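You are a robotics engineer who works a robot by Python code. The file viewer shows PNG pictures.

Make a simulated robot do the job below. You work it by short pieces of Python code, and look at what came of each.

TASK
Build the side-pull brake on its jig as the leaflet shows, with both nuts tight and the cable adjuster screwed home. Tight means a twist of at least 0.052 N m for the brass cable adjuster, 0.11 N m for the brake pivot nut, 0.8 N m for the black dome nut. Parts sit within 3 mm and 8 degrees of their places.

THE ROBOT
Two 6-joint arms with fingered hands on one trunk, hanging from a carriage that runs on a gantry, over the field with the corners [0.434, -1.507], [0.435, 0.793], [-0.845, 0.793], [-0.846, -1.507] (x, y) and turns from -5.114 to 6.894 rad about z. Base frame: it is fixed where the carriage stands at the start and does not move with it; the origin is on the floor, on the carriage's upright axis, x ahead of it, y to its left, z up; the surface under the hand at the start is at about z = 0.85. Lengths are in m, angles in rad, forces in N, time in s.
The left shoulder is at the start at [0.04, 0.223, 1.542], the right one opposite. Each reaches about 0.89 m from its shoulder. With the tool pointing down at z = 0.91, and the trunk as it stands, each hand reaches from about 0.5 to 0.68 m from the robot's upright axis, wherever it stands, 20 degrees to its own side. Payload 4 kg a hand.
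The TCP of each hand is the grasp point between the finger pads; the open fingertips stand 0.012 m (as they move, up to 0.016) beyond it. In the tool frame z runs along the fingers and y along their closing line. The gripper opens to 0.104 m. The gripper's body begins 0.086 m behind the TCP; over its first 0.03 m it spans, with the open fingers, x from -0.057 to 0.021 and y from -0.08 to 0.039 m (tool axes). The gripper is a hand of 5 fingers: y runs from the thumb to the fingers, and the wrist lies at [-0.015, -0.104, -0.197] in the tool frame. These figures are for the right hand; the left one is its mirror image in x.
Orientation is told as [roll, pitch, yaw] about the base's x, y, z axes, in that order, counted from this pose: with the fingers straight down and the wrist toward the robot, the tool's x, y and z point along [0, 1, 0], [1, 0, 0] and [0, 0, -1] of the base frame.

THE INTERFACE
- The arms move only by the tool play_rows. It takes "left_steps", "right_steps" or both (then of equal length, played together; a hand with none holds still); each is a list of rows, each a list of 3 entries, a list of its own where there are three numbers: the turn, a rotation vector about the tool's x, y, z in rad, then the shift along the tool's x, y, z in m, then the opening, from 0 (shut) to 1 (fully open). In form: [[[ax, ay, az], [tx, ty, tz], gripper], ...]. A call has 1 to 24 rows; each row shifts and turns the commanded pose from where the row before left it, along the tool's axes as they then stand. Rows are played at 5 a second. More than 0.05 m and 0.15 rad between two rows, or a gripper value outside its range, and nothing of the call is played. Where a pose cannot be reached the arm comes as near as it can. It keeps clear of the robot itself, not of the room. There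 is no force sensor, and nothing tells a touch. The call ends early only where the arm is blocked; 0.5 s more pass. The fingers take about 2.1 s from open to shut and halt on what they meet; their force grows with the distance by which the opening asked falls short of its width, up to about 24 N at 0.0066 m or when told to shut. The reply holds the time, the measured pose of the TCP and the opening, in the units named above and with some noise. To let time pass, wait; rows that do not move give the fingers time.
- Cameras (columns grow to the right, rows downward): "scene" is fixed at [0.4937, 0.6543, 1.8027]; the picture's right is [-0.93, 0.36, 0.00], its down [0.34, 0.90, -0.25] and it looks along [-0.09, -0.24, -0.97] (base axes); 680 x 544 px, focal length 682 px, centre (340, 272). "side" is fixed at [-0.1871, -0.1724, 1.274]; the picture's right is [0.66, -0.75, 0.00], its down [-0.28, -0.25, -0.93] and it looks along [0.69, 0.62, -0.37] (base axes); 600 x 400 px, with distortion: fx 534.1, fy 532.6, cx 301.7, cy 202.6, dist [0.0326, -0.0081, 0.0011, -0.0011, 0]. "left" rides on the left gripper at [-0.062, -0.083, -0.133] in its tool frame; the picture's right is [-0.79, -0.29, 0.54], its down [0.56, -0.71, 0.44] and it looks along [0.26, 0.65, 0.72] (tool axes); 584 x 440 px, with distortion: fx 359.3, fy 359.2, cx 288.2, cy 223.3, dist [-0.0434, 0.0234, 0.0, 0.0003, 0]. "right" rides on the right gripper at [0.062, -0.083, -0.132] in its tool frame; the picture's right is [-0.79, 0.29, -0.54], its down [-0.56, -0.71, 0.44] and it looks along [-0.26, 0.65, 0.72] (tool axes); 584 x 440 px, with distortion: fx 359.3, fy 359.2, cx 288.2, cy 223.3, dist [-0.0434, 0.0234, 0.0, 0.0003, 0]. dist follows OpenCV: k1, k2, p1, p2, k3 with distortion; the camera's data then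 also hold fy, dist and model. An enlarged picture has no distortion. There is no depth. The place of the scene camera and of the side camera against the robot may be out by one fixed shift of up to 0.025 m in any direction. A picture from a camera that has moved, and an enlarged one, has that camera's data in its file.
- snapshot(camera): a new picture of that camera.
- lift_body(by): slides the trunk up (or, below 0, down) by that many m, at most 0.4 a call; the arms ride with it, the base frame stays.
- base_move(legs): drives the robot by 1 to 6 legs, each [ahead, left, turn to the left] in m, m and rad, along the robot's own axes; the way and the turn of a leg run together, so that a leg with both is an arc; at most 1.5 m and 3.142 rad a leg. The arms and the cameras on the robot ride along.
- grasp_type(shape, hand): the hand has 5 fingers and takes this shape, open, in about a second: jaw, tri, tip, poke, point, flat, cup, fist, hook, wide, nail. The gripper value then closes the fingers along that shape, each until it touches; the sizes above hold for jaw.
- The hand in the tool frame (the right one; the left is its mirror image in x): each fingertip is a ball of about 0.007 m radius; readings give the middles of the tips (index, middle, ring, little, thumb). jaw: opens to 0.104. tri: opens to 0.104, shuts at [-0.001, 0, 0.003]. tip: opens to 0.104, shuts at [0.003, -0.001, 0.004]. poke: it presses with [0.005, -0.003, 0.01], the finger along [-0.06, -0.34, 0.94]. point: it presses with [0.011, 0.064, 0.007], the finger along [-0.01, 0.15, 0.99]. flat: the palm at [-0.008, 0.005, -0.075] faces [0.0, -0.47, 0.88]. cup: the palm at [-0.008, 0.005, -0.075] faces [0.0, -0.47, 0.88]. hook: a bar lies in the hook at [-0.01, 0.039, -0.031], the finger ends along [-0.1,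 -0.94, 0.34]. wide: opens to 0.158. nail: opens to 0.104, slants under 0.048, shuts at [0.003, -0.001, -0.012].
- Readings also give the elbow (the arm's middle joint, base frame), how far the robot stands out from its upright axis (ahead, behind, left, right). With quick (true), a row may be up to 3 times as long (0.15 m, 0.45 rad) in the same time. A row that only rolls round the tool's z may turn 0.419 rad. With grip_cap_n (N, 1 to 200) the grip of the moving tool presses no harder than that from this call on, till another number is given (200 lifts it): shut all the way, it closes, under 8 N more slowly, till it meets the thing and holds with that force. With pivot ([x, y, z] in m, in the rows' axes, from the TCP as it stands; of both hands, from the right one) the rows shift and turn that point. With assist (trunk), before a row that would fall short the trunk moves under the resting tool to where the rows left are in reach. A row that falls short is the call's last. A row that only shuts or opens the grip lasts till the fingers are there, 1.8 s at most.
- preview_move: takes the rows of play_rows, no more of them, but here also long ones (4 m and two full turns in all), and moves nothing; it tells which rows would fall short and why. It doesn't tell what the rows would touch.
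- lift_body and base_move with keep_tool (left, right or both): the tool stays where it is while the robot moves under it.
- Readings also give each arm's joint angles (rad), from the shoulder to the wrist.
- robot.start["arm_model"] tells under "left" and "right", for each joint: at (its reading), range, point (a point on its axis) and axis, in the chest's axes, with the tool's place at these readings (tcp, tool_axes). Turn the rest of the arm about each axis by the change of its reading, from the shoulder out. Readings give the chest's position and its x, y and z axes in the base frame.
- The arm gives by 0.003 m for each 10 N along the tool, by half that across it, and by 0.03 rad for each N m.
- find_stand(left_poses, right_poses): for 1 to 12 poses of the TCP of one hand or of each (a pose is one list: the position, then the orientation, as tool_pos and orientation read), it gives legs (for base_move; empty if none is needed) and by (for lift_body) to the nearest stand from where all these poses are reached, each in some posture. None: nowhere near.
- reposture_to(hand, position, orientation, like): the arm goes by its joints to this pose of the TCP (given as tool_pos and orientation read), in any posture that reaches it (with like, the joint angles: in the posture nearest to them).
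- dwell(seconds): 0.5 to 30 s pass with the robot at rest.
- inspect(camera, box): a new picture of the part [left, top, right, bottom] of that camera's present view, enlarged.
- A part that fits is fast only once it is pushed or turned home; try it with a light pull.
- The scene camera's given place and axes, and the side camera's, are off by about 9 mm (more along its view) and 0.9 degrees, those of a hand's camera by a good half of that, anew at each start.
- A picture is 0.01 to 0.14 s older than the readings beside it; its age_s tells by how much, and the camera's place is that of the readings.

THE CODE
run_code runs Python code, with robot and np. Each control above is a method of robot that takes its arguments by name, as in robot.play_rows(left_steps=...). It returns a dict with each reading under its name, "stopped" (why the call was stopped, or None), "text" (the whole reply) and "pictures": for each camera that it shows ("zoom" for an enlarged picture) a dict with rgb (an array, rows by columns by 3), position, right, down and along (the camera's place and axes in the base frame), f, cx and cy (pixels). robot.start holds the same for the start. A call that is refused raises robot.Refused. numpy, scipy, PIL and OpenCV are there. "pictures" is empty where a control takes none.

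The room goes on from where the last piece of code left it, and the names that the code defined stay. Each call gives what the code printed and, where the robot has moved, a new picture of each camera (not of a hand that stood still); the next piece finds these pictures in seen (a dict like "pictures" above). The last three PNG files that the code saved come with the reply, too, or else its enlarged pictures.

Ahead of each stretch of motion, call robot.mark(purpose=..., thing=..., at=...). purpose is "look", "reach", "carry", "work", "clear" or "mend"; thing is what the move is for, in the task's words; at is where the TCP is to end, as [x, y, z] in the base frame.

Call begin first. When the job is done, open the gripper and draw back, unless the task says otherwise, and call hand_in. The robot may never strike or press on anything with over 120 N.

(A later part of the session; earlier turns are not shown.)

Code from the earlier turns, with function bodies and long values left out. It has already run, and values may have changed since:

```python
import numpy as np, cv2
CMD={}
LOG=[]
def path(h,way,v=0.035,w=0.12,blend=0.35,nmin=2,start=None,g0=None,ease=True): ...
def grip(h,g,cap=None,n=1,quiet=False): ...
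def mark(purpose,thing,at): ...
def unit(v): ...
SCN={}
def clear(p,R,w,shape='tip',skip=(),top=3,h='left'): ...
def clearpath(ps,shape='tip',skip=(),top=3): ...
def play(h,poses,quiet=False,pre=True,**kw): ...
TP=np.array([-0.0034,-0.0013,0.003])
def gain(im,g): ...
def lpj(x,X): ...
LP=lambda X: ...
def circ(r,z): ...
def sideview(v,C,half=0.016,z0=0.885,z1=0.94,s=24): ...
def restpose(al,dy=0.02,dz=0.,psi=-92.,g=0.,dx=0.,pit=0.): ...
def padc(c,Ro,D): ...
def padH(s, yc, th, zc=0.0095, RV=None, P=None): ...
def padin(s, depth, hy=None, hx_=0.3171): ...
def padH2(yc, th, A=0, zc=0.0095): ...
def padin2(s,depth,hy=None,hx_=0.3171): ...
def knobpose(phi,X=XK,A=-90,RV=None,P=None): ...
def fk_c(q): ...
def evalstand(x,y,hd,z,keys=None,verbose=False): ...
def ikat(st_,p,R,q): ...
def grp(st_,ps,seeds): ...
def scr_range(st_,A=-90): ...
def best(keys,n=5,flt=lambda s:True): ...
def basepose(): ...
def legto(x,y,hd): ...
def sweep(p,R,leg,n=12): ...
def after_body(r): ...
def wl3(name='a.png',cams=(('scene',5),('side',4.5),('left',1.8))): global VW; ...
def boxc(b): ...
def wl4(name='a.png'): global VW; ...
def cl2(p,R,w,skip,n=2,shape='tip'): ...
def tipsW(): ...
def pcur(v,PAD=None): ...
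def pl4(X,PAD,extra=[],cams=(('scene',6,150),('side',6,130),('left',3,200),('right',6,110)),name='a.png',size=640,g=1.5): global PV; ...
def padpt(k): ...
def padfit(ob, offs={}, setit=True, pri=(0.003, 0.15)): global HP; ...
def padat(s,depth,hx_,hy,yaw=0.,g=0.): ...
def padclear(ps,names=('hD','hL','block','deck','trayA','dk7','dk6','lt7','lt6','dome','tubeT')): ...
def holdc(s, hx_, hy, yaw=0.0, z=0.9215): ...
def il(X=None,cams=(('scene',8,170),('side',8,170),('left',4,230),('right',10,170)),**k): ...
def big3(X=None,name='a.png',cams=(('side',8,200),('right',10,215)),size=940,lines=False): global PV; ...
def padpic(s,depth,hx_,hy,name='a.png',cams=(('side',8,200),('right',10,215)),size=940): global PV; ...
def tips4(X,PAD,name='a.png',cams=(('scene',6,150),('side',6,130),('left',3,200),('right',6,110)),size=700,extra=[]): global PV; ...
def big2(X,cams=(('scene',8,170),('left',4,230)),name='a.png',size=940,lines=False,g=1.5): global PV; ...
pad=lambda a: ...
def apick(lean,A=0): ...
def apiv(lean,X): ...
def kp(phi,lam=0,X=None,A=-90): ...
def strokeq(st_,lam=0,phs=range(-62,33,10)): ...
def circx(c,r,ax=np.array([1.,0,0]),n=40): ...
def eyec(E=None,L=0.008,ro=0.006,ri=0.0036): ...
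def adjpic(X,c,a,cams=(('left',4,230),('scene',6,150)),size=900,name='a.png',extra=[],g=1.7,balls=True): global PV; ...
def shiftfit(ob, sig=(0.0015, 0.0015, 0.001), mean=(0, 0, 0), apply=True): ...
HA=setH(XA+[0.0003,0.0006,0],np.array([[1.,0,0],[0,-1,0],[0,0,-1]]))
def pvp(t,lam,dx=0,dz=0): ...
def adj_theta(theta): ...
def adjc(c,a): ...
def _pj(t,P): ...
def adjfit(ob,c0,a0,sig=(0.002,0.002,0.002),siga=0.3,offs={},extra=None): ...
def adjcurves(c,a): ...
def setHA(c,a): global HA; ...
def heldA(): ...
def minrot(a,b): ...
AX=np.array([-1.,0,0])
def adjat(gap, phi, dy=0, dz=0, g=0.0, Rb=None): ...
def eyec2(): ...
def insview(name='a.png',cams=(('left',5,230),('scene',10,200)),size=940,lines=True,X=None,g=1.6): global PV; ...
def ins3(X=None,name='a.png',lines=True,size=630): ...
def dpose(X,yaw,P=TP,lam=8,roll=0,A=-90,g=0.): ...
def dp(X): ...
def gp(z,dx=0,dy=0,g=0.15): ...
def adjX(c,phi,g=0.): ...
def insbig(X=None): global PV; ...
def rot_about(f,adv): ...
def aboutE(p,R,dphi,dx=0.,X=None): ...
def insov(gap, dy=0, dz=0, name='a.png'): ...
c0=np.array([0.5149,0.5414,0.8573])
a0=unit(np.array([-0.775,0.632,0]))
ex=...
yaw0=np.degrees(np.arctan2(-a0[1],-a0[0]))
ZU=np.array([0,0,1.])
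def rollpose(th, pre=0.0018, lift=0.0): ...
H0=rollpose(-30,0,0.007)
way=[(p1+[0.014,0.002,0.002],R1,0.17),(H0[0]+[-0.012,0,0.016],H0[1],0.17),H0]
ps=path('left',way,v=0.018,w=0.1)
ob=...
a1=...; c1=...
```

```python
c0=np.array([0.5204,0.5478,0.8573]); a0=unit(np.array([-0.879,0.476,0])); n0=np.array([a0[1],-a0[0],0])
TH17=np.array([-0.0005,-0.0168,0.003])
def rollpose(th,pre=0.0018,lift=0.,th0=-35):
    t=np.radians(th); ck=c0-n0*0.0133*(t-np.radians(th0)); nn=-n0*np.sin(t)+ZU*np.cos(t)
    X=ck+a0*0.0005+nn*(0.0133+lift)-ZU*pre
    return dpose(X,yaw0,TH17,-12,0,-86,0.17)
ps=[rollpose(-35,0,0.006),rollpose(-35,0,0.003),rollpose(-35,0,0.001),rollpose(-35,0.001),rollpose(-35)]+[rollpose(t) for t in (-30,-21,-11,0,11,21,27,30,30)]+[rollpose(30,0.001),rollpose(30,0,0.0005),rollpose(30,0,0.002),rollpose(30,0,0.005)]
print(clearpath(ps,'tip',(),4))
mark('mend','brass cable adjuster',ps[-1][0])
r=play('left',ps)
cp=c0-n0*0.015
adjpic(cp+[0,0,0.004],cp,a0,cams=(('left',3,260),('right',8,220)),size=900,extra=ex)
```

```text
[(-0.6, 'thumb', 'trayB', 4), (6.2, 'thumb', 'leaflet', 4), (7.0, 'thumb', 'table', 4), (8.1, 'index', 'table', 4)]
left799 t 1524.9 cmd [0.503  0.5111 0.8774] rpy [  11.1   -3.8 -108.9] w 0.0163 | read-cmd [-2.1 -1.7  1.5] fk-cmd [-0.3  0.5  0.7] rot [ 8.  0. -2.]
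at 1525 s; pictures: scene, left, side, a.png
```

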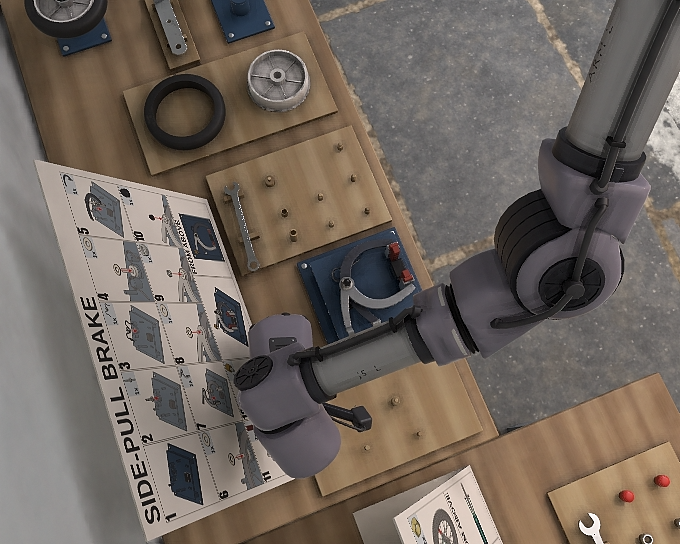

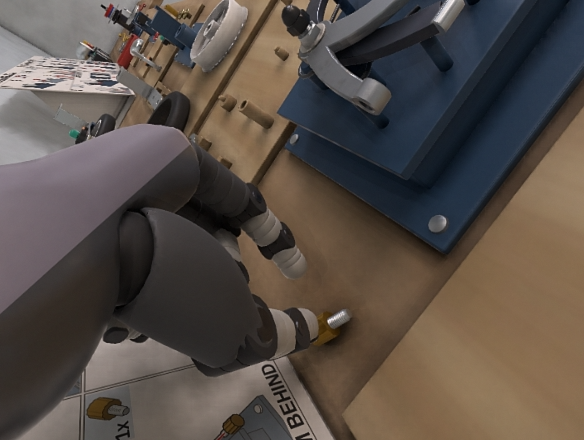

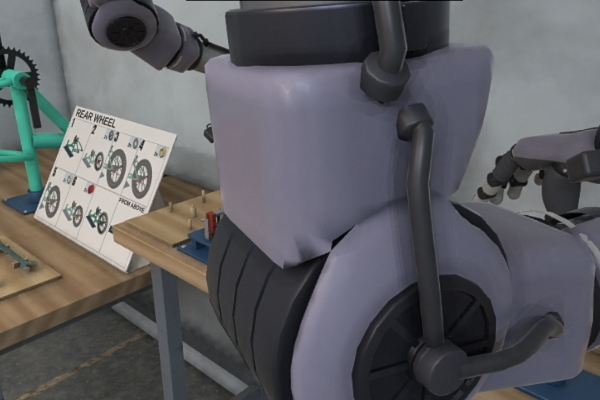

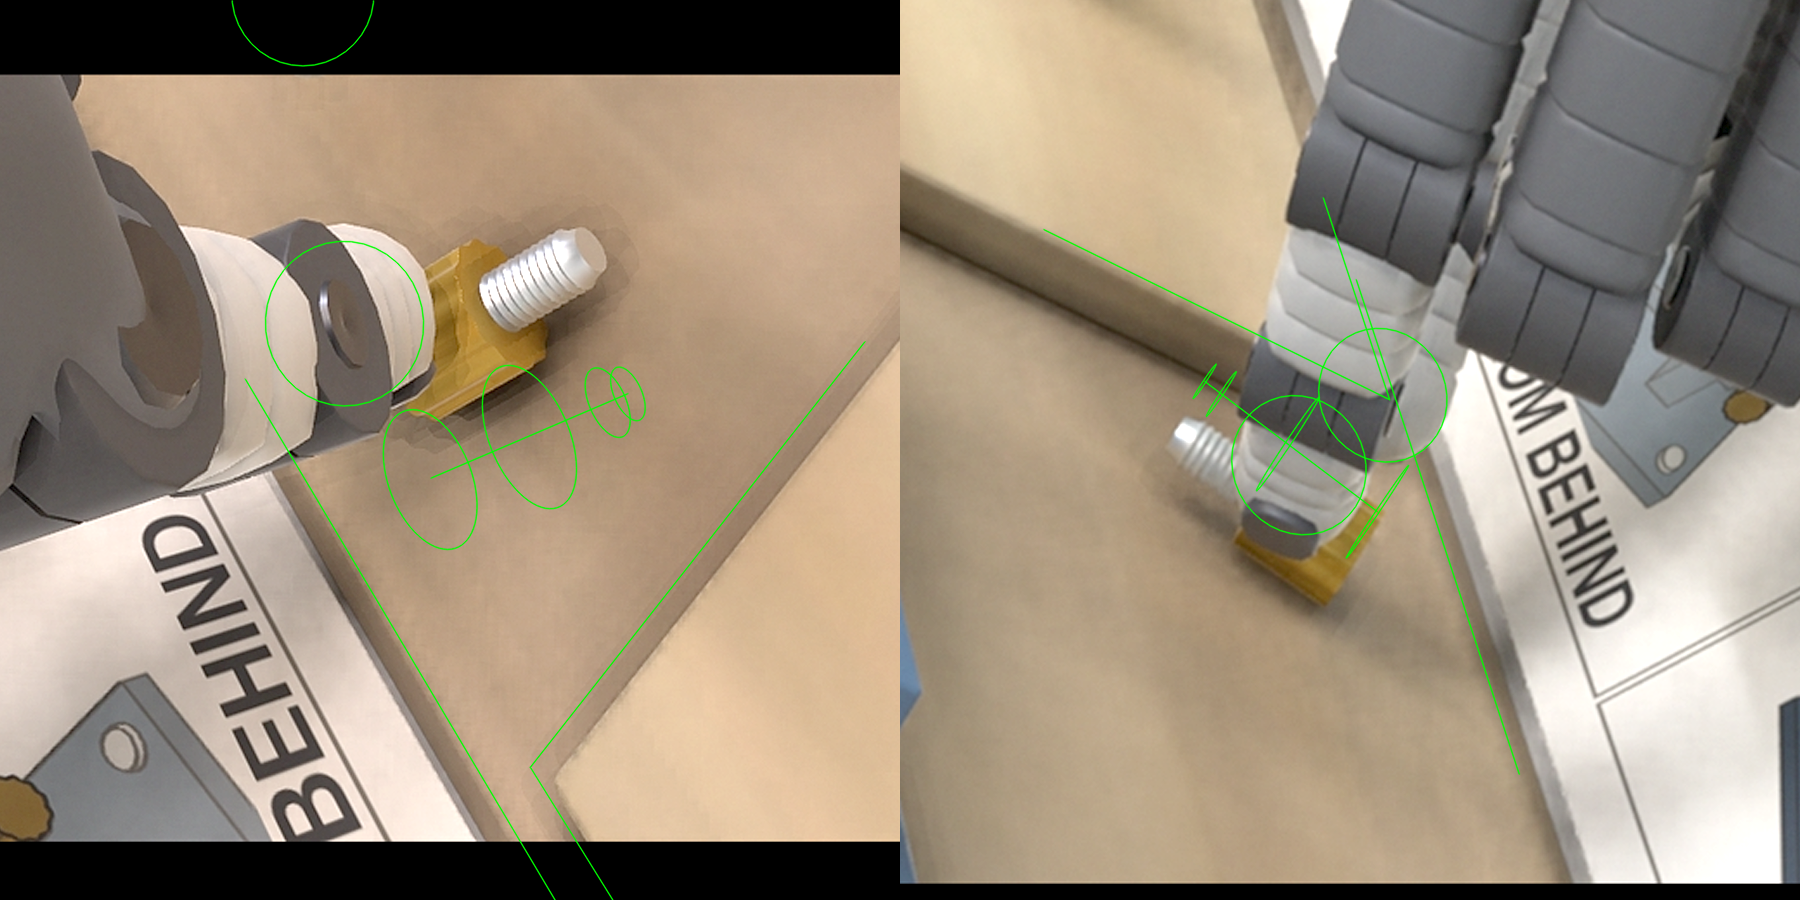

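```python
ob={'left':{'k':[(428,266),(460,246),(478,239),(503,252),(546,345),(543,360),(437,418),(413,410)],'s':[(505,258),(560,231),(582,227),(606,255),(601,276),(516,332),(570,298)]}}
c1,a1=adjfit(ob,cp-n0*0.011,a0,sig=(0.01,0.01,0.0001),offs={'left':(0,0)},extra=lambda c,a:[a[2]/0.02])
a1[2]=0; a1=unit(a1); yaw1=np.degrees(np.arctan2(-a1[1],-a1[0])); print(yaw1)
for lam in (-8,-4,0,4):
    p,R,_=dpose(c1,yaw1,TP,lam,0,-86); print(lam,clear(p,R,0.017,'tip',('table',),3))
```

```text
res [-0.1 -0.1 -0.  -0.1 -0.1  0.2 -0.  -0.4  0.2 -0.2 -0.1 -0.  -0.   0.  -0.3] c [0.5076 0.5238 0.8573] a [-0.909  0.418  0.011] shift [-0.4 -1.1 -0. ] []
-24.68094105484934
-8 [(7.6, 'thumb', 'trayB'), (12.5, 'thumb', 'leaflet'), (14.2, 'little', 'leaflet')]
-4 [(7.8, 'thumb', 'trayB'), (8.8, 'little', 'leaflet'), (12.6, 'thumb', 'leaflet')]
0 [(3.4, 'little', 'leaflet'), (8.0, 'thumb', 'trayB'), (12.6, 'thumb', 'leaflet')]
4 [(-2.0, 'little', 'leaflet'), (8.3, 'thumb', 'trayB'), (9.2, 'ring', 'leaflet')]
at 1525 s; pictures: none, as the robot has not moved
```

```python
MID17=np.array([-0.0036,-0.0006,0.0032])
def pk(c,yaw,h,lam=-4,g=0.17,P=MID17,roll=0): return dpose(c+[0,0,h],yaw,P,lam,roll,-86,g)
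Hh=pk(c1,yaw1,0.0165)
ps=path('left',[Hh],v=0.004,w=0.05); print(len(ps),clearpath(ps,'tip',(),3))
mark('mend','brass cable adjuster',Hh[0])
r=play('left',ps)
adjpic(c1+[0,0,0.005],c1,a1,cams=(('left',3.5,230),('right',10,220)),size=900,extra=ex)
```

```text
8 [(13.8, 'thumb', 'table', 0), (14.2, 'thumb', 'trayB', 7), (14.7, 'index', 'table', 5)]
left800 t 1526.8 cmd [0.511  0.5231 0.8772] rpy [  3.7  -1.5 -94.2] w 0.0164 | read-cmd [-0.9 -0.4  0.7] fk-cmd [-1.   0.9  0.4] rot [-2.  0. -5.]
at 1527 s; pictures: scene, left, side, a.png
```

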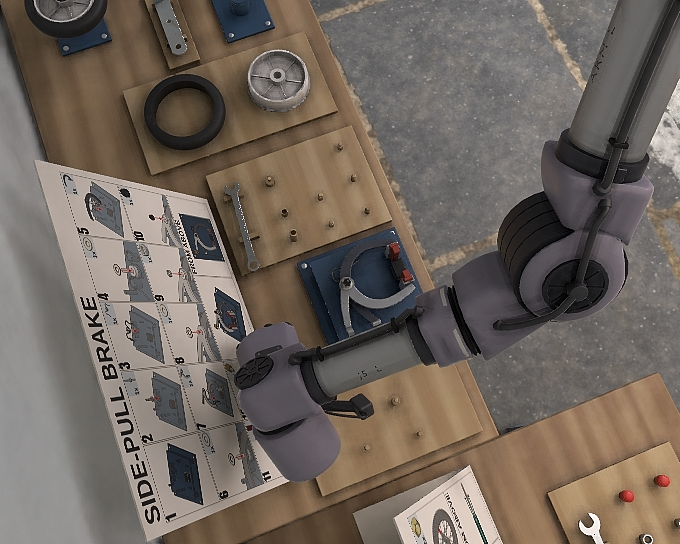

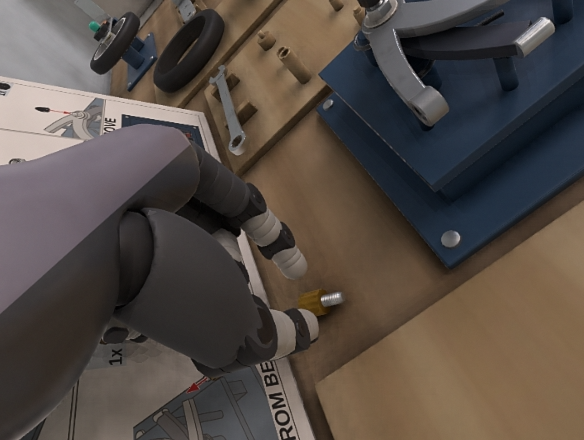

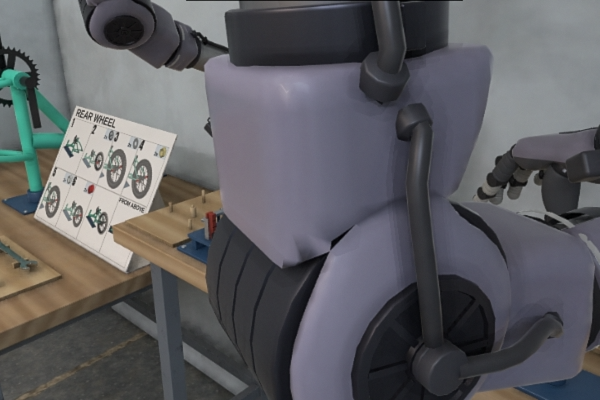

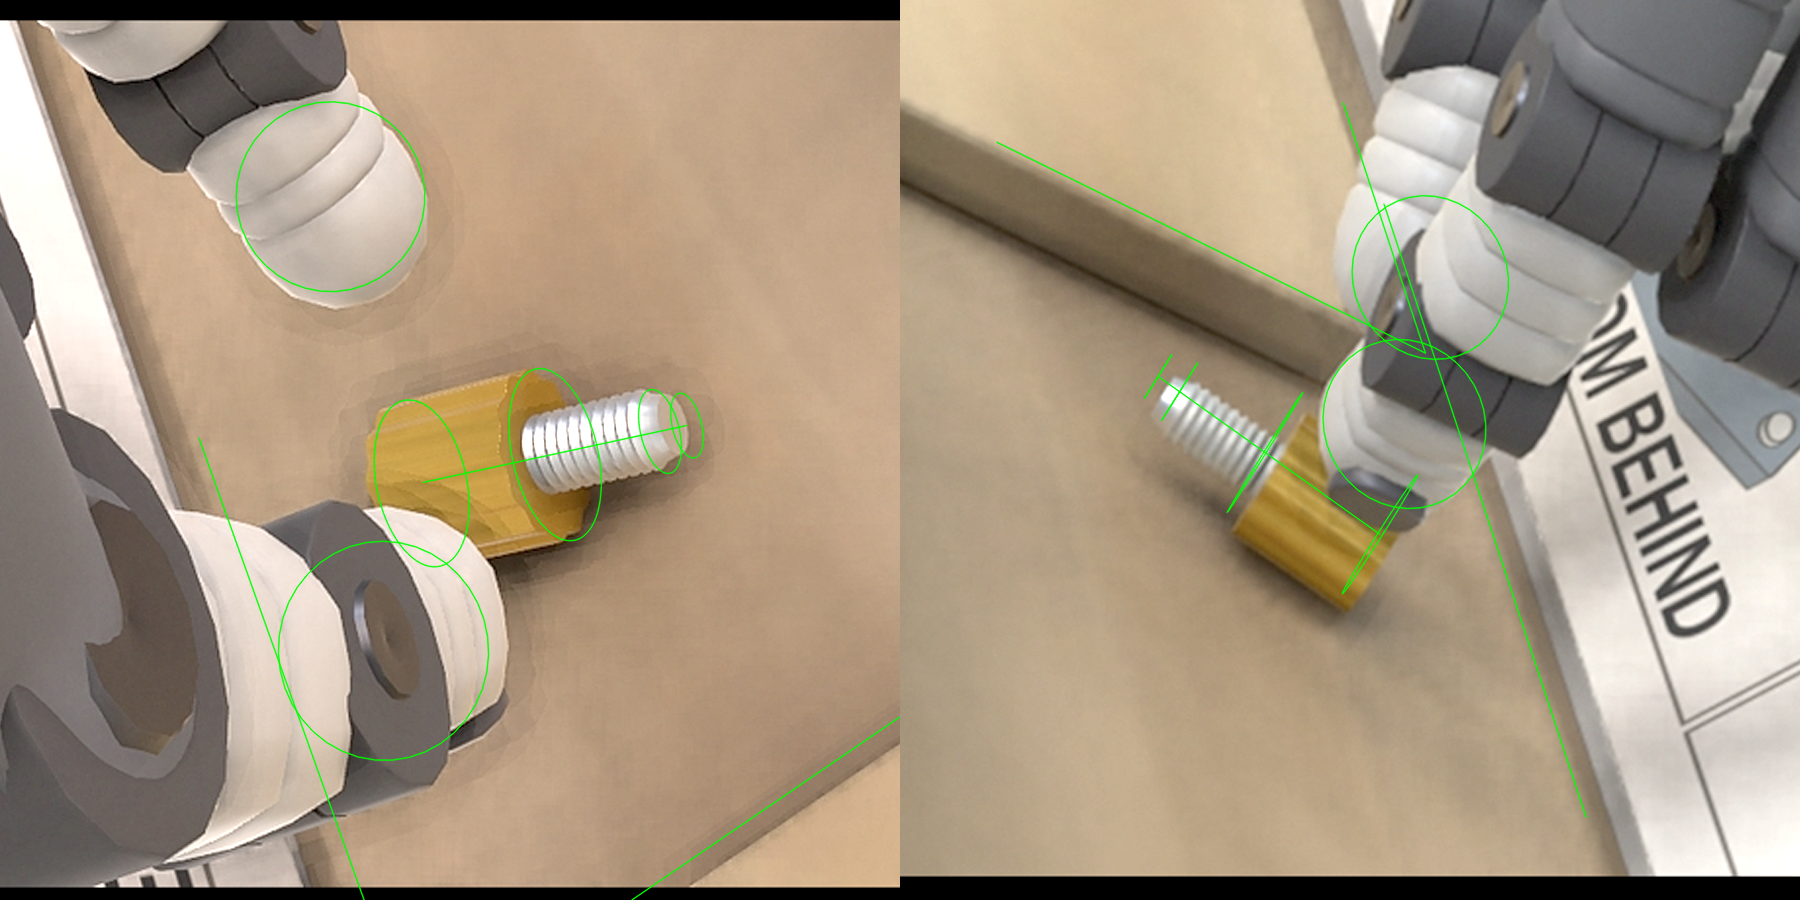

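```python
c1=c1-a1*0.0007
cq=c1-a1*0.0005
ps=[pk(cq,yaw1,h) for h in (0.013,0.009,0.005,0.002,0.0,-0.001,-0.001)]
print(clearpath(ps,'tip',('table',),3))
mark('mend','brass cable adjuster',ps[-1][0])
r=play('left',ps)
r=grip('left',0.0,cap=9)
print(LOG[-1]['left_fingertips'][0],LOG[-1]['left_fingertips'][4])
adjpic(c1+[0,0,0.003],c1,a1,cams=(('left',4,200),('right',12,200)),size=900)
```

```text
[(7.1, 'thumb', 'trayB', 5), (7.2, 'little', 'leaflet', 5), (11.1, 'thumb', 'leaflet', 5)]
left801 t 1528.5 cmd [0.5121 0.5226 0.8597] rpy [  3.7  -1.4 -94.1] w 0.0174 | read-cmd [-0.2  0.1  2.9] fk-cmd [-0.   1.3  2.3] rot [ 1.  1. -3.] 
left802 t 1529.2 cmd [0.5121 0.5226 0.8597] rpy [  3.7  -1.3 -94.1] w 0.0051 | read-cmd [-0.2  0.6  3.2] fk-cmd [0.2 1.8 2.8] rot [ 3.  1. -3.] 
[-0.0061, 0.0098, 0.0054] [0.0001, -0.0142, 0.0042]
at 1529 s; pictures: scene, left, side, a.png
```

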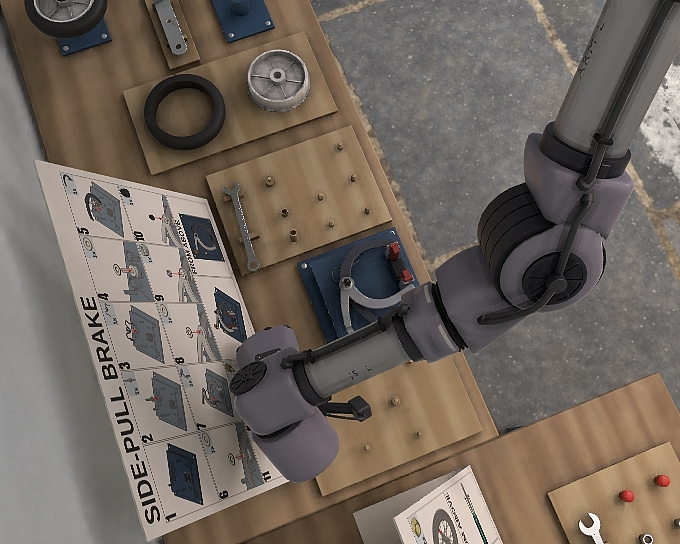

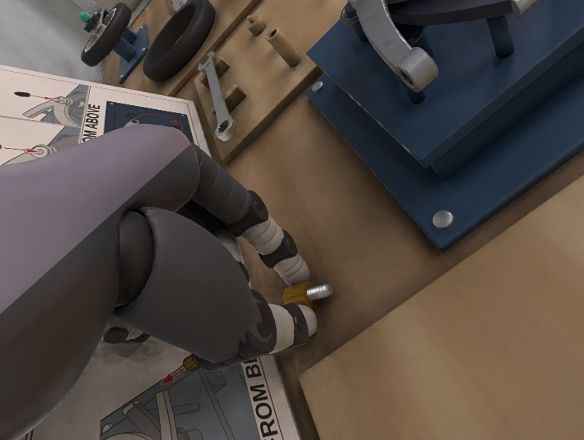

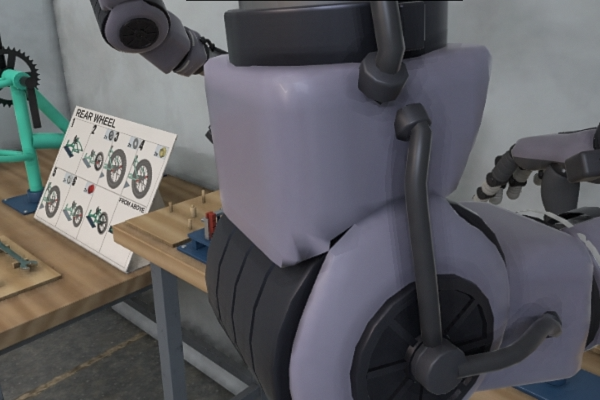

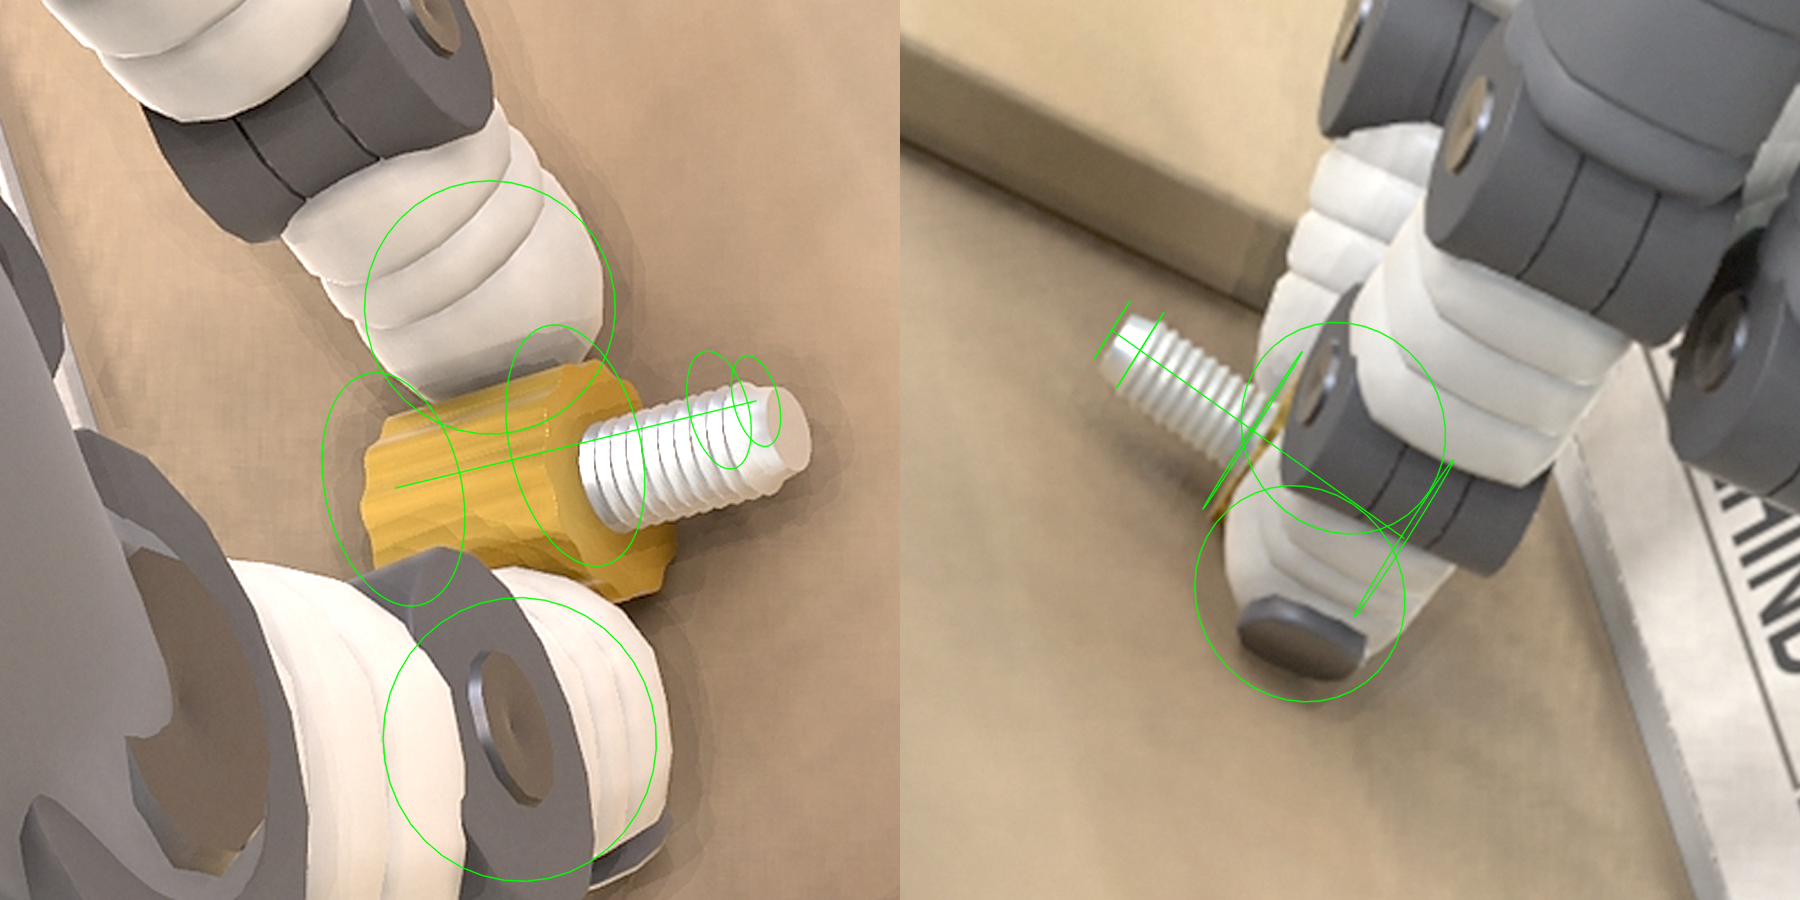

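```python
ps=[pk(cq,yaw1,h,g=0.) for h in (0.001,0.003,0.006,0.011,0.016)]
r=play('left',ps)
print(LOG[-1]['left_fingertips'][0],LOG[-1]['left_fingertips'][4])
p,R=CMD['left']; ch=p+R@MID17
adjpic(ch,ch,a1,cams=(('left',4,200),('right',12,200)),size=900)
```

```text
left803 t 1530.7 cmd [0.5121 0.5226 0.8767] rpy [  3.6  -1.4 -94.1] w 0.0095 | read-cmd [-0.2 -0.3  1.2] fk-cmd [-0.5  0.4 -0.2] rot [ 0.  3. -4.] 
[-0.0067, 0.009, 0.0042] [0.0011, -0.012, 0.0026]
at 1531 s; pictures: scene, left, side, a.png
```

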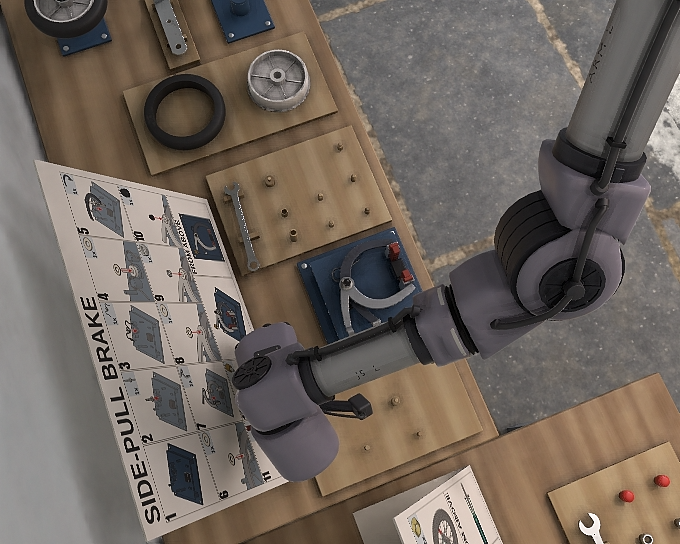

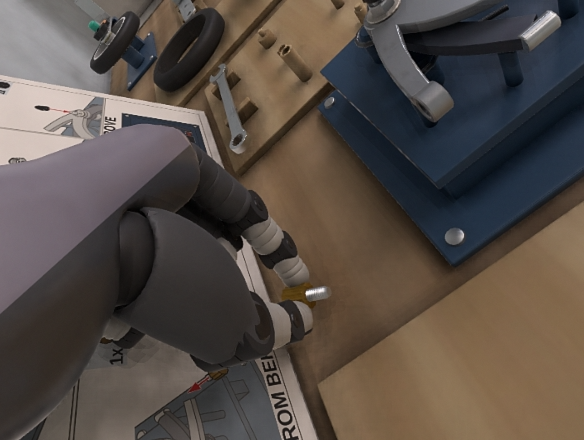

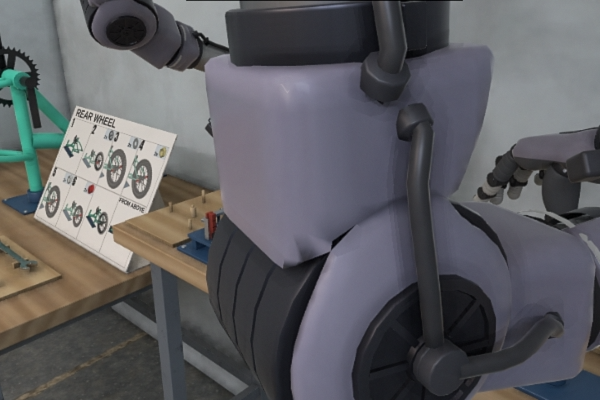

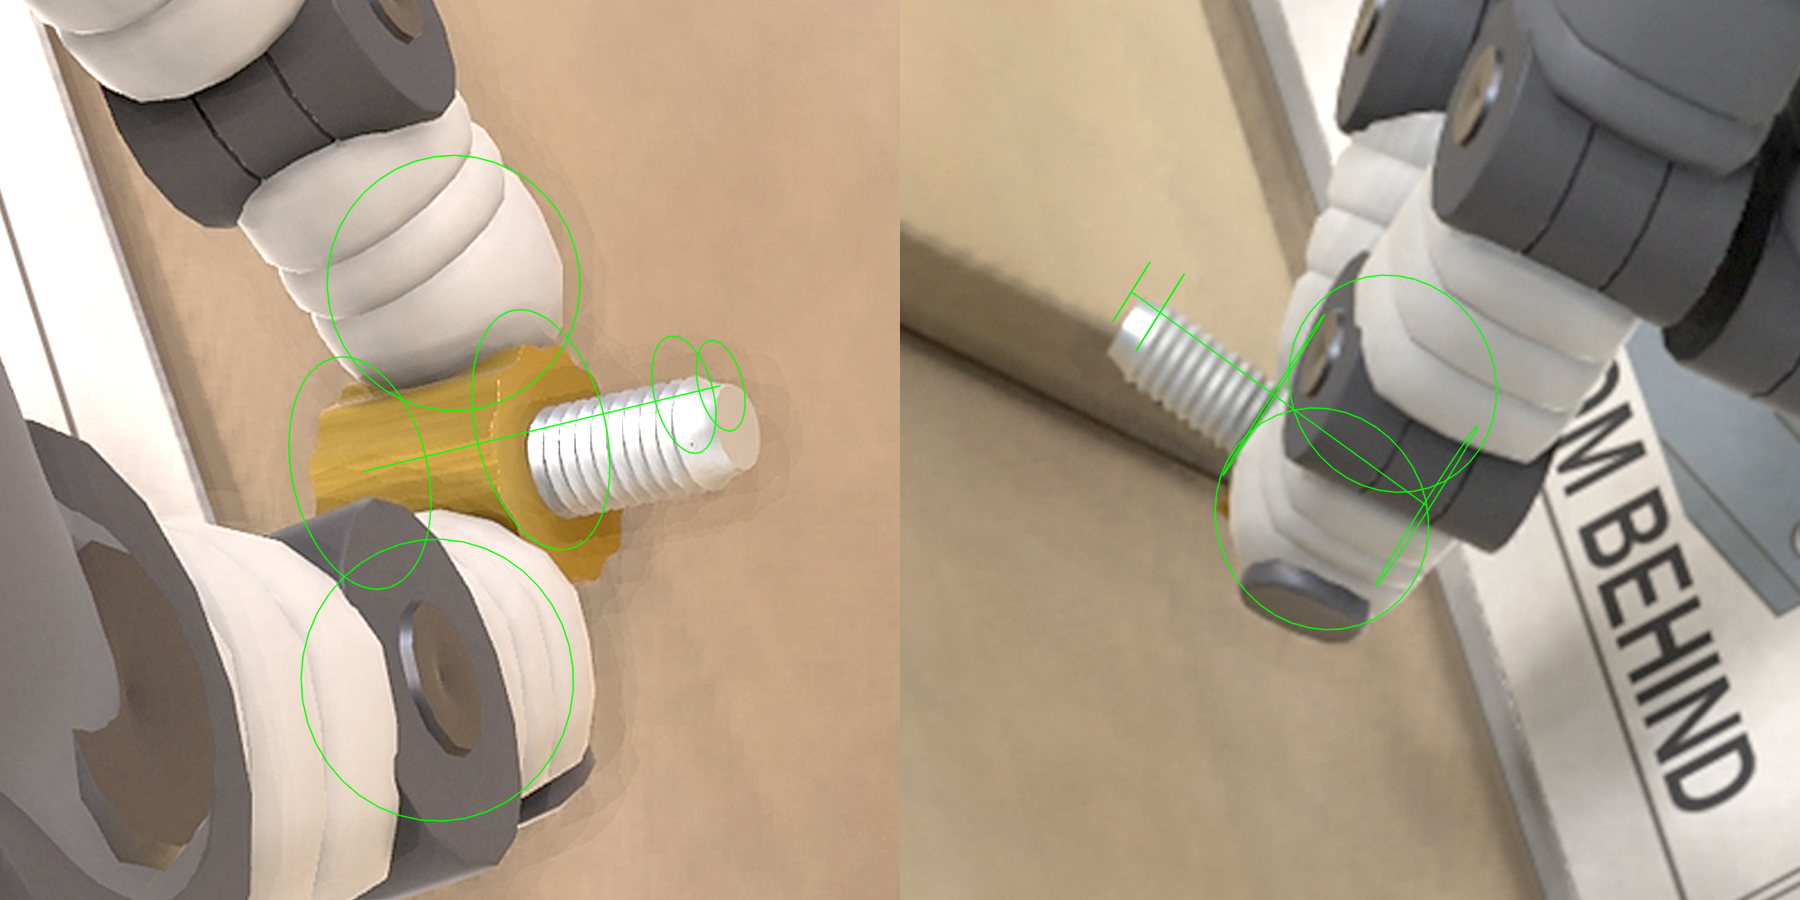

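```python
ob={'left':{'k':[(310,463),(318,418),(343,388),(527,344),(557,346),(590,372),(620,520),(617,550),(597,579)],'s':[(560,406),(690,379),(730,383),(760,430),(750,468),(712,490),(575,517)],'tip':[(715,405),(732,465)]},
    'right':{'s':[(208,352),(237,305),(262,312),(370,390),(330,445),(228,380)]}}
c2,a2=adjfit(ob,ch,a1,sig=(0.004,0.004,0.004),offs={'left':(0,0),'right':(9,10)})
setHA(c2,a2); print('in hand',(HA[0]*1e3).round(1),HA[1].round(3))
print(SCN['peg0'],SCN['peg1'],SCN['peg2'],SCN['peg3'],SCN['peg4'])
```

```text
res [-0.   0.1 -0.   0.  -0.1  0.  -0.2  0.   0.1 -0.2 -0.1 -0.1 -0.2 -0.2 -0.2 -0.   0.2  0.2  0.5  0.5 -0.4 -0.8 -0.7 -0.1] c [0.5095 0.5239 0.8709] a [-0.897  0.442 -0.02 ] shift [ 0.7  0.6 -2.3] []
in hand [-3.  -1.3  5.6] [-0.924 -0.38  -0.05 ]
('cyl', np.float64(0.32102661364677343), np.float64(0.3591945846805263), 0.0042, np.float64(0.8716182870508363)) ('cyl', np.float64(0.37667589466227425), np.float64(0.35812456505625107), 0.0042, np.float64(0.8716182870508363)) ('cyl', np.float64(0.3762966595057735), np.float64(0.3128114512859823), 0.0042, np.float64(0.8716182870508363)) ('cyl', np.float64(0.32077979013863134), np.float64(0.3040623861852677), 0.0042, np.float64(0.8716182870508363)) ('cyl', np.float64(0.3206839077785353), np.float64(0.24874318532989942), 0.0042, np.float64(0.8716182870508363))
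at 1531 s; pictures: none, as the robot has not moved
```

```python
XT=np.array([0.470,0.5608,0.8648])
def tp(h,P,g,d=(0,0,0)): return dpose(XT+[0,0,h]+np.array(d),0,np.asarray(P),5,-15,-86,g)
PT=np.array([-0.0037,-0.0018,0.0021])
way=[tp(0.010,HA[0],0.),tp(0.002,HA[0],0.)]
ps=path('left',way,v=0.012,w=0.09)+[tp(0.0005,HA[0],0.),tp(-0.0004,HA[0],0.),tp(-0.0004,HA[0],0.)]
print(len(ps),clearpath(ps,'tip',(),4)); print(clear(*tp(0,PT,0.)[:2],0.014,'tip',(),4))
mark('mend','brass cable adjuster',ps[-1][0])
r=play('left',ps)
print(LOG[-1]['left_fingertips'][0],LOG[-1]['left_fingertips'][4])
ex2=[np.array([[0.44,0.5572,0.8585],[0.525,0.5572,0.8585]])]
adjpic(XT,XT,AX,cams=(('left',4,200),('right',12,200)),size=900,extra=ex2)
```

```text
12 [(-0.4, 'index', 'trayB', 10), (1.2, 'thumb', 'trayB', 10), (5.1, 'index', 'table', 10), (9.2, 'thumb', 'table', 10)]
[(0.1, 'index', 'table'), (0.1, 'thumb', 'trayB'), (3.6, 'index', 'trayB'), (8.1, 'thumb', 'table')]
left804 t 1533.4 cmd [0.4738 0.5593 0.8695] rpy [  1.1  15.9 -68.5] w 0.0091 | read-cmd [-1.5 -1.2  0.3] fk-cmd [ 0.7 -0.1  0.7] rot [ 3. -4. -2.] 
[-0.0067, 0.009, 0.0042] [-0.0005, -0.0122, 0.0022]
at 1533 s; pictures: scene, left, side, a.png
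```

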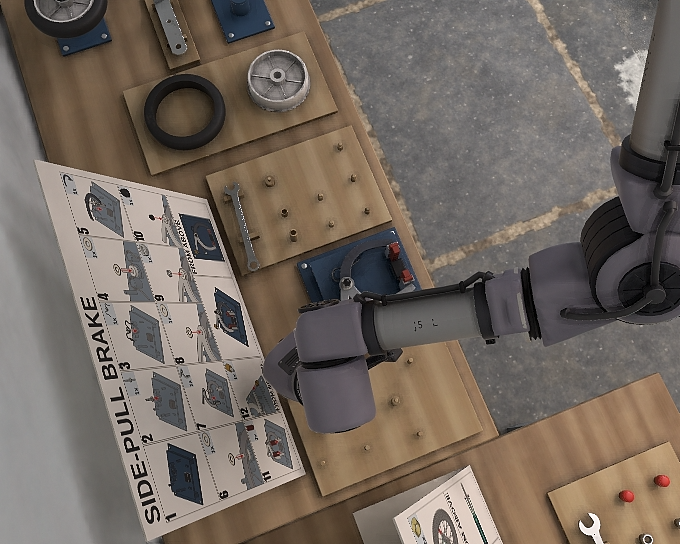

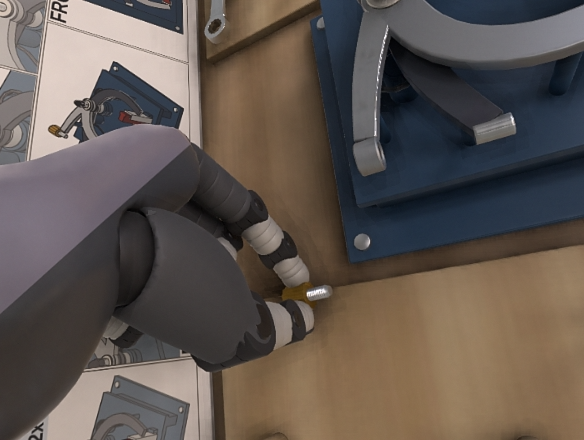

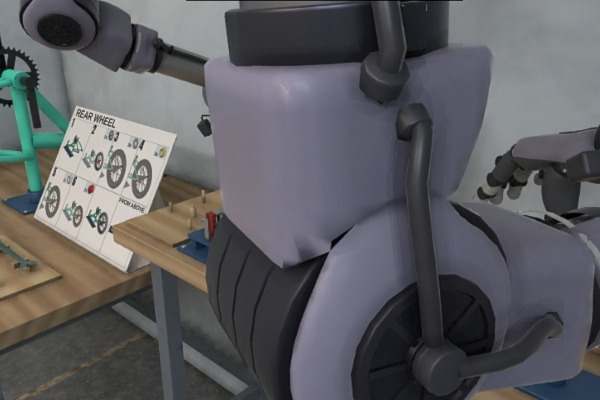

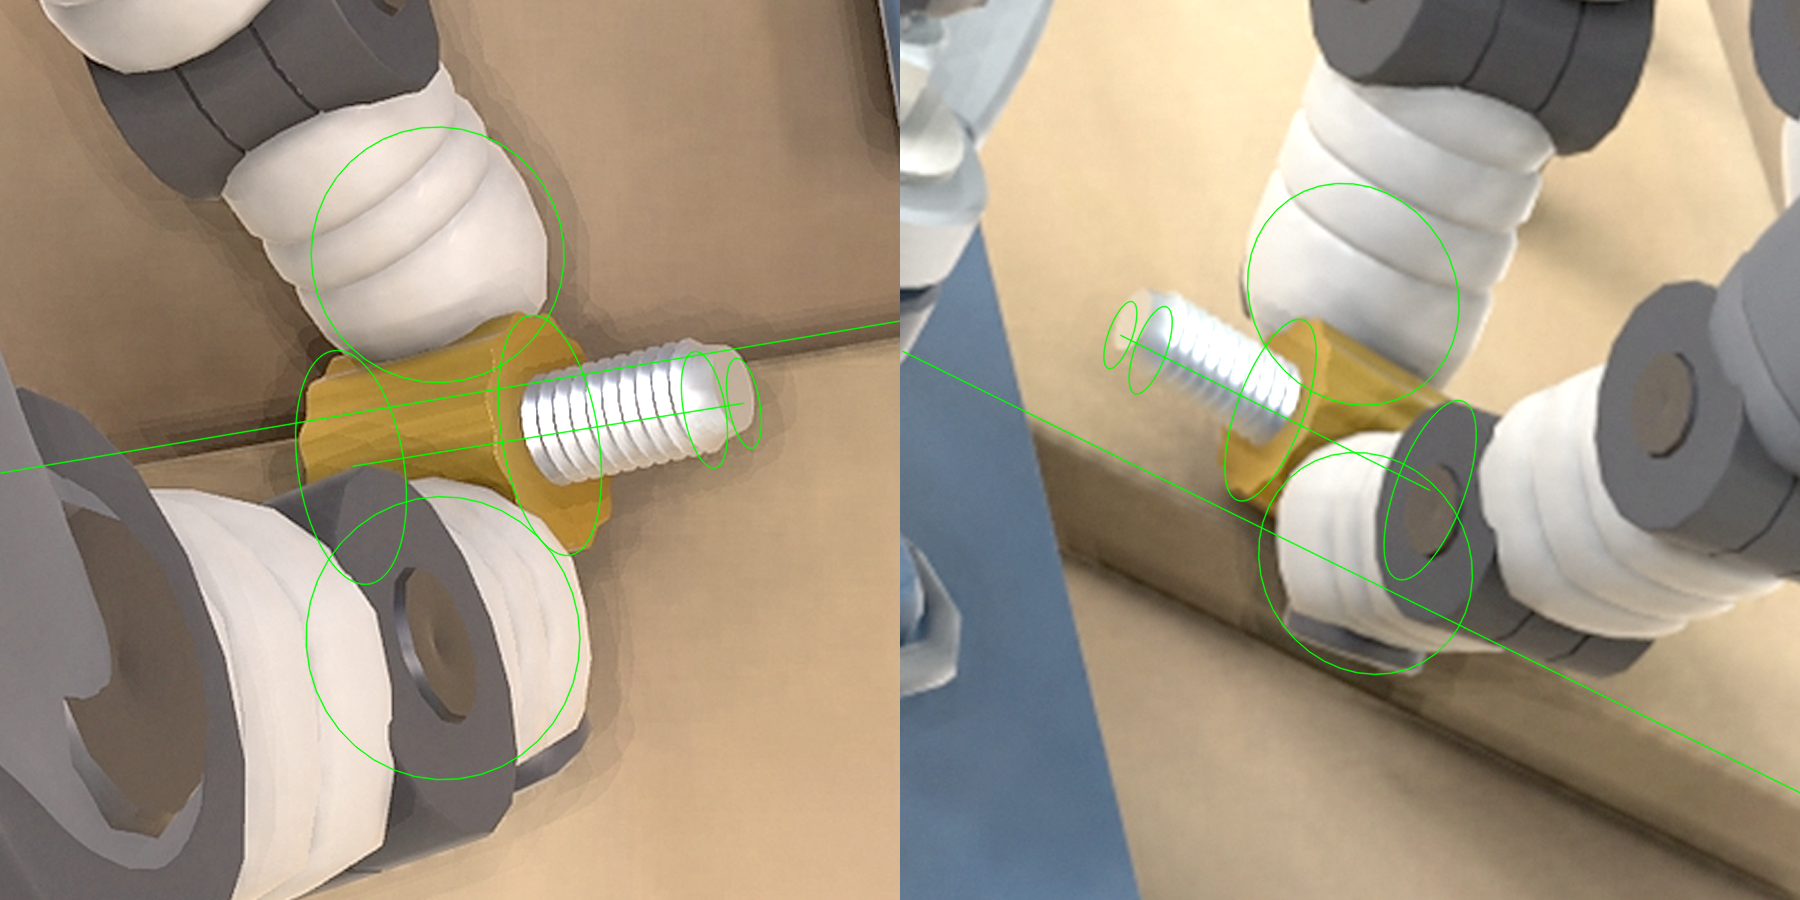

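```python
p,R=CMD['left']; E=tp(-0.0006,PT,0.148)
ps=[(p,R,0.148)]+[(p+(E[0]-p)*s,R,0.148) for s in (0.3,0.7,1,1)]
r=play('left',ps)
print(LOG[-1]['left_fingertips'][0],LOG[-1]['left_fingertips'][4])
adjpic(XT,XT,AX,cams=(('left',4,200),('right',12,200)),size=900,extra=ex2)
```

```text
left805 t 1535.5 cmd [0.4743 0.56   0.8658] rpy [  1.1  15.9 -68.5] w 0.0147 | read-cmd [-1.2 -0.4  0.5] fk-cmd [0.5 1.5 1.2] rot [ 3. -4. -2.] 
[-0.0072, 0.0118, 0.0046] [-0.0001, -0.0142, 0.0034]
at 1536 s; pictures: scene, left, side, a.png
```

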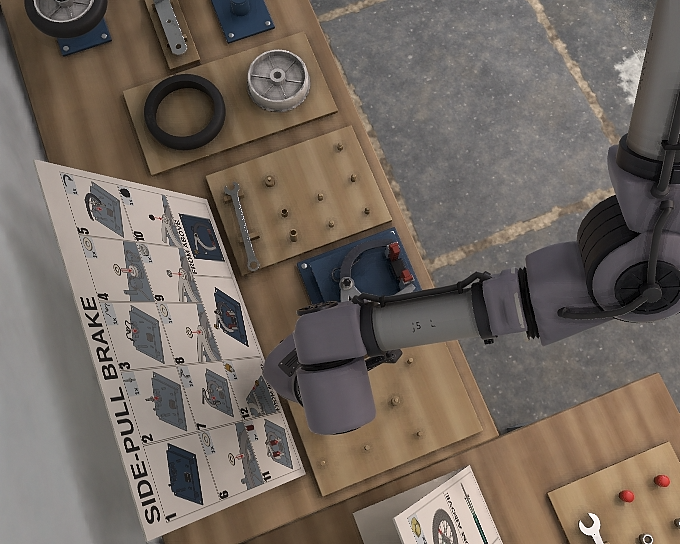

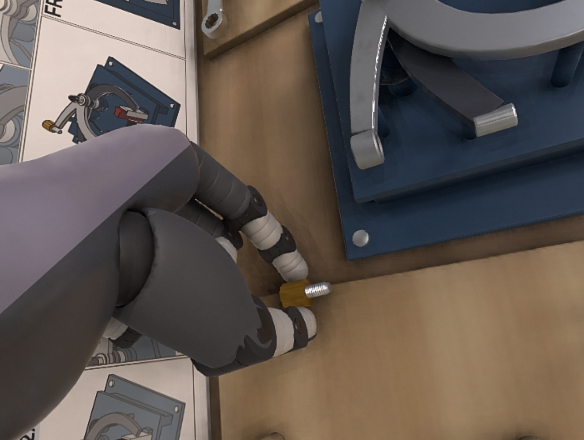

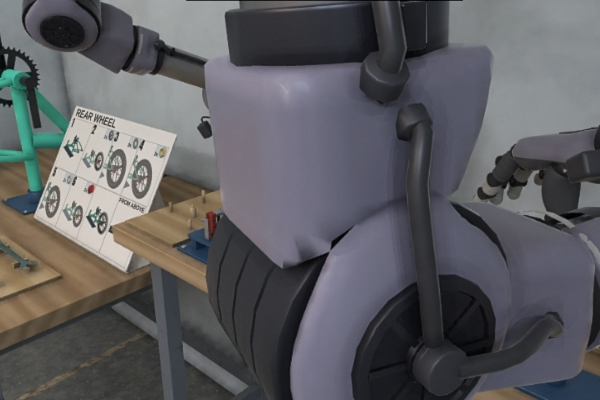

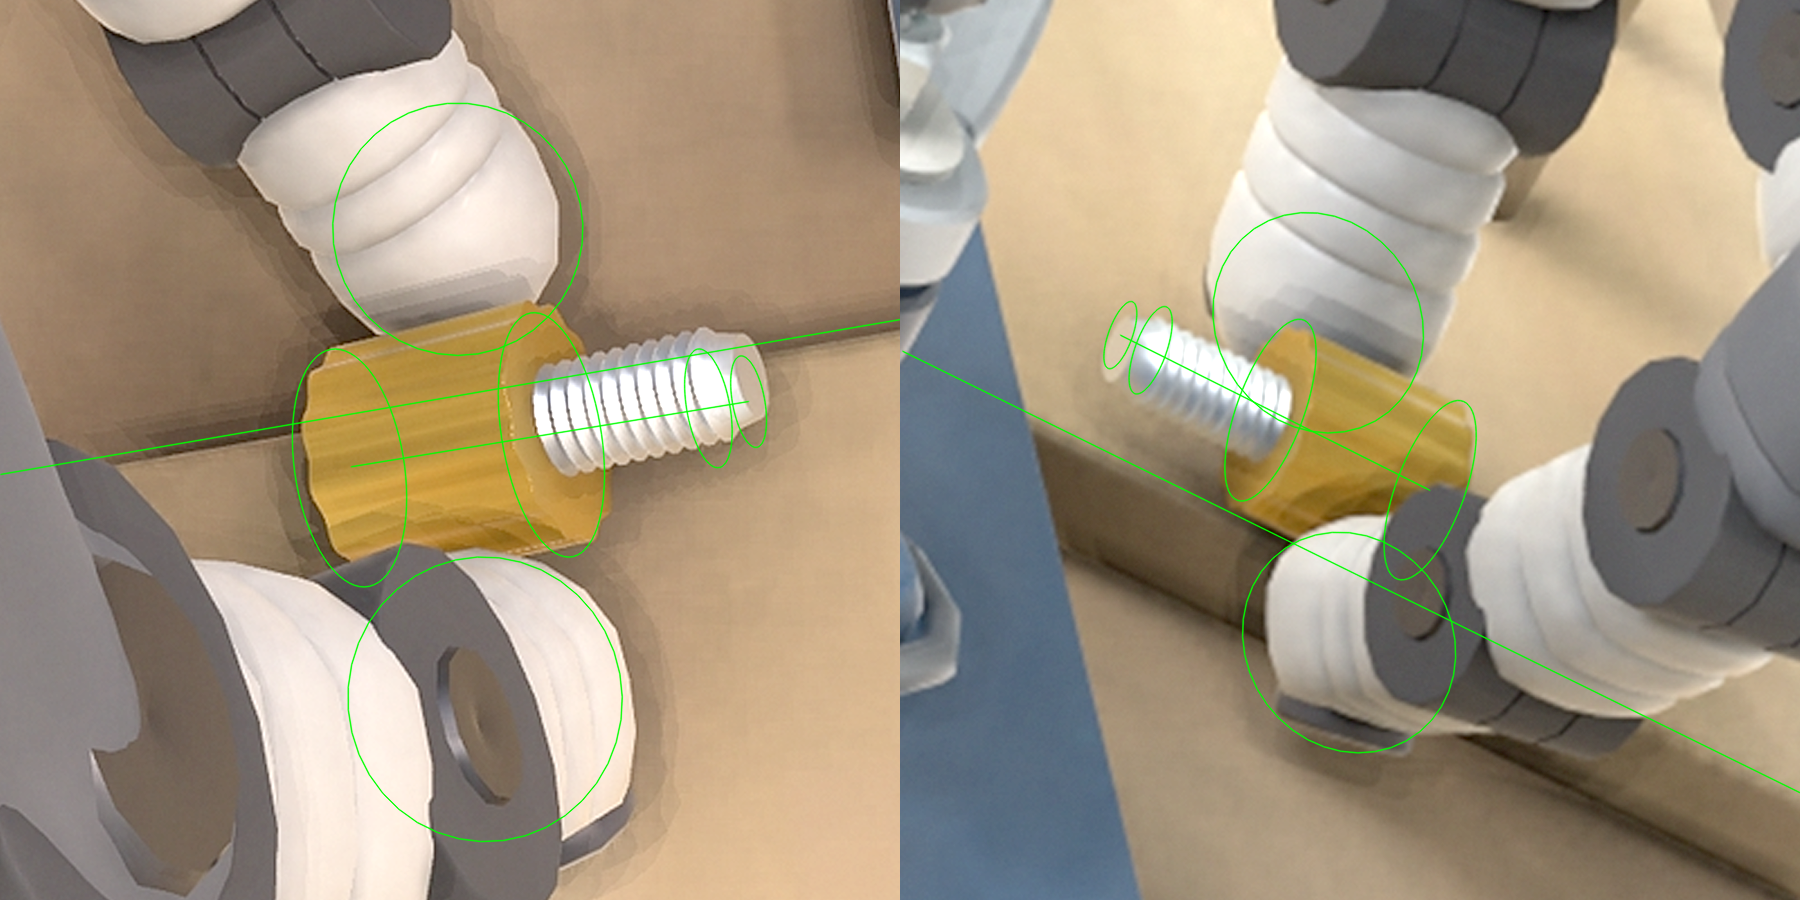

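```python
p,R=CMD['left']
ps=[(p,R,0.),(p,R,0.)]+[(p+[0,0,h],R,0.) for h in (0.001,0.004,0.009,0.014)]
r=play('left',ps,grip_cap_n=9)
print(LOG[-1]['left_fingertips'][0],LOG[-1]['left_fingertips'][4])
p,R=CMD['left']; ch=p+R@PT
adjpic(ch,ch,AX,cams=(('left',4,200),('right',12,200)),size=900,extra=ex2)
```

```text
left806 t 1537.6 cmd [0.4743 0.56   0.8798] rpy [  1.1  15.9 -68.5] w 0.0094 | read-cmd [0.7 0.4 1.1] fk-cmd [-0.   0.3  0.6] rot [ 3. -4. -2.] 
[-0.006, 0.0101, 0.0029] [0.0011, -0.012, 0.0023]
at 1538 s; pictures: scene, left, side, a.png
```

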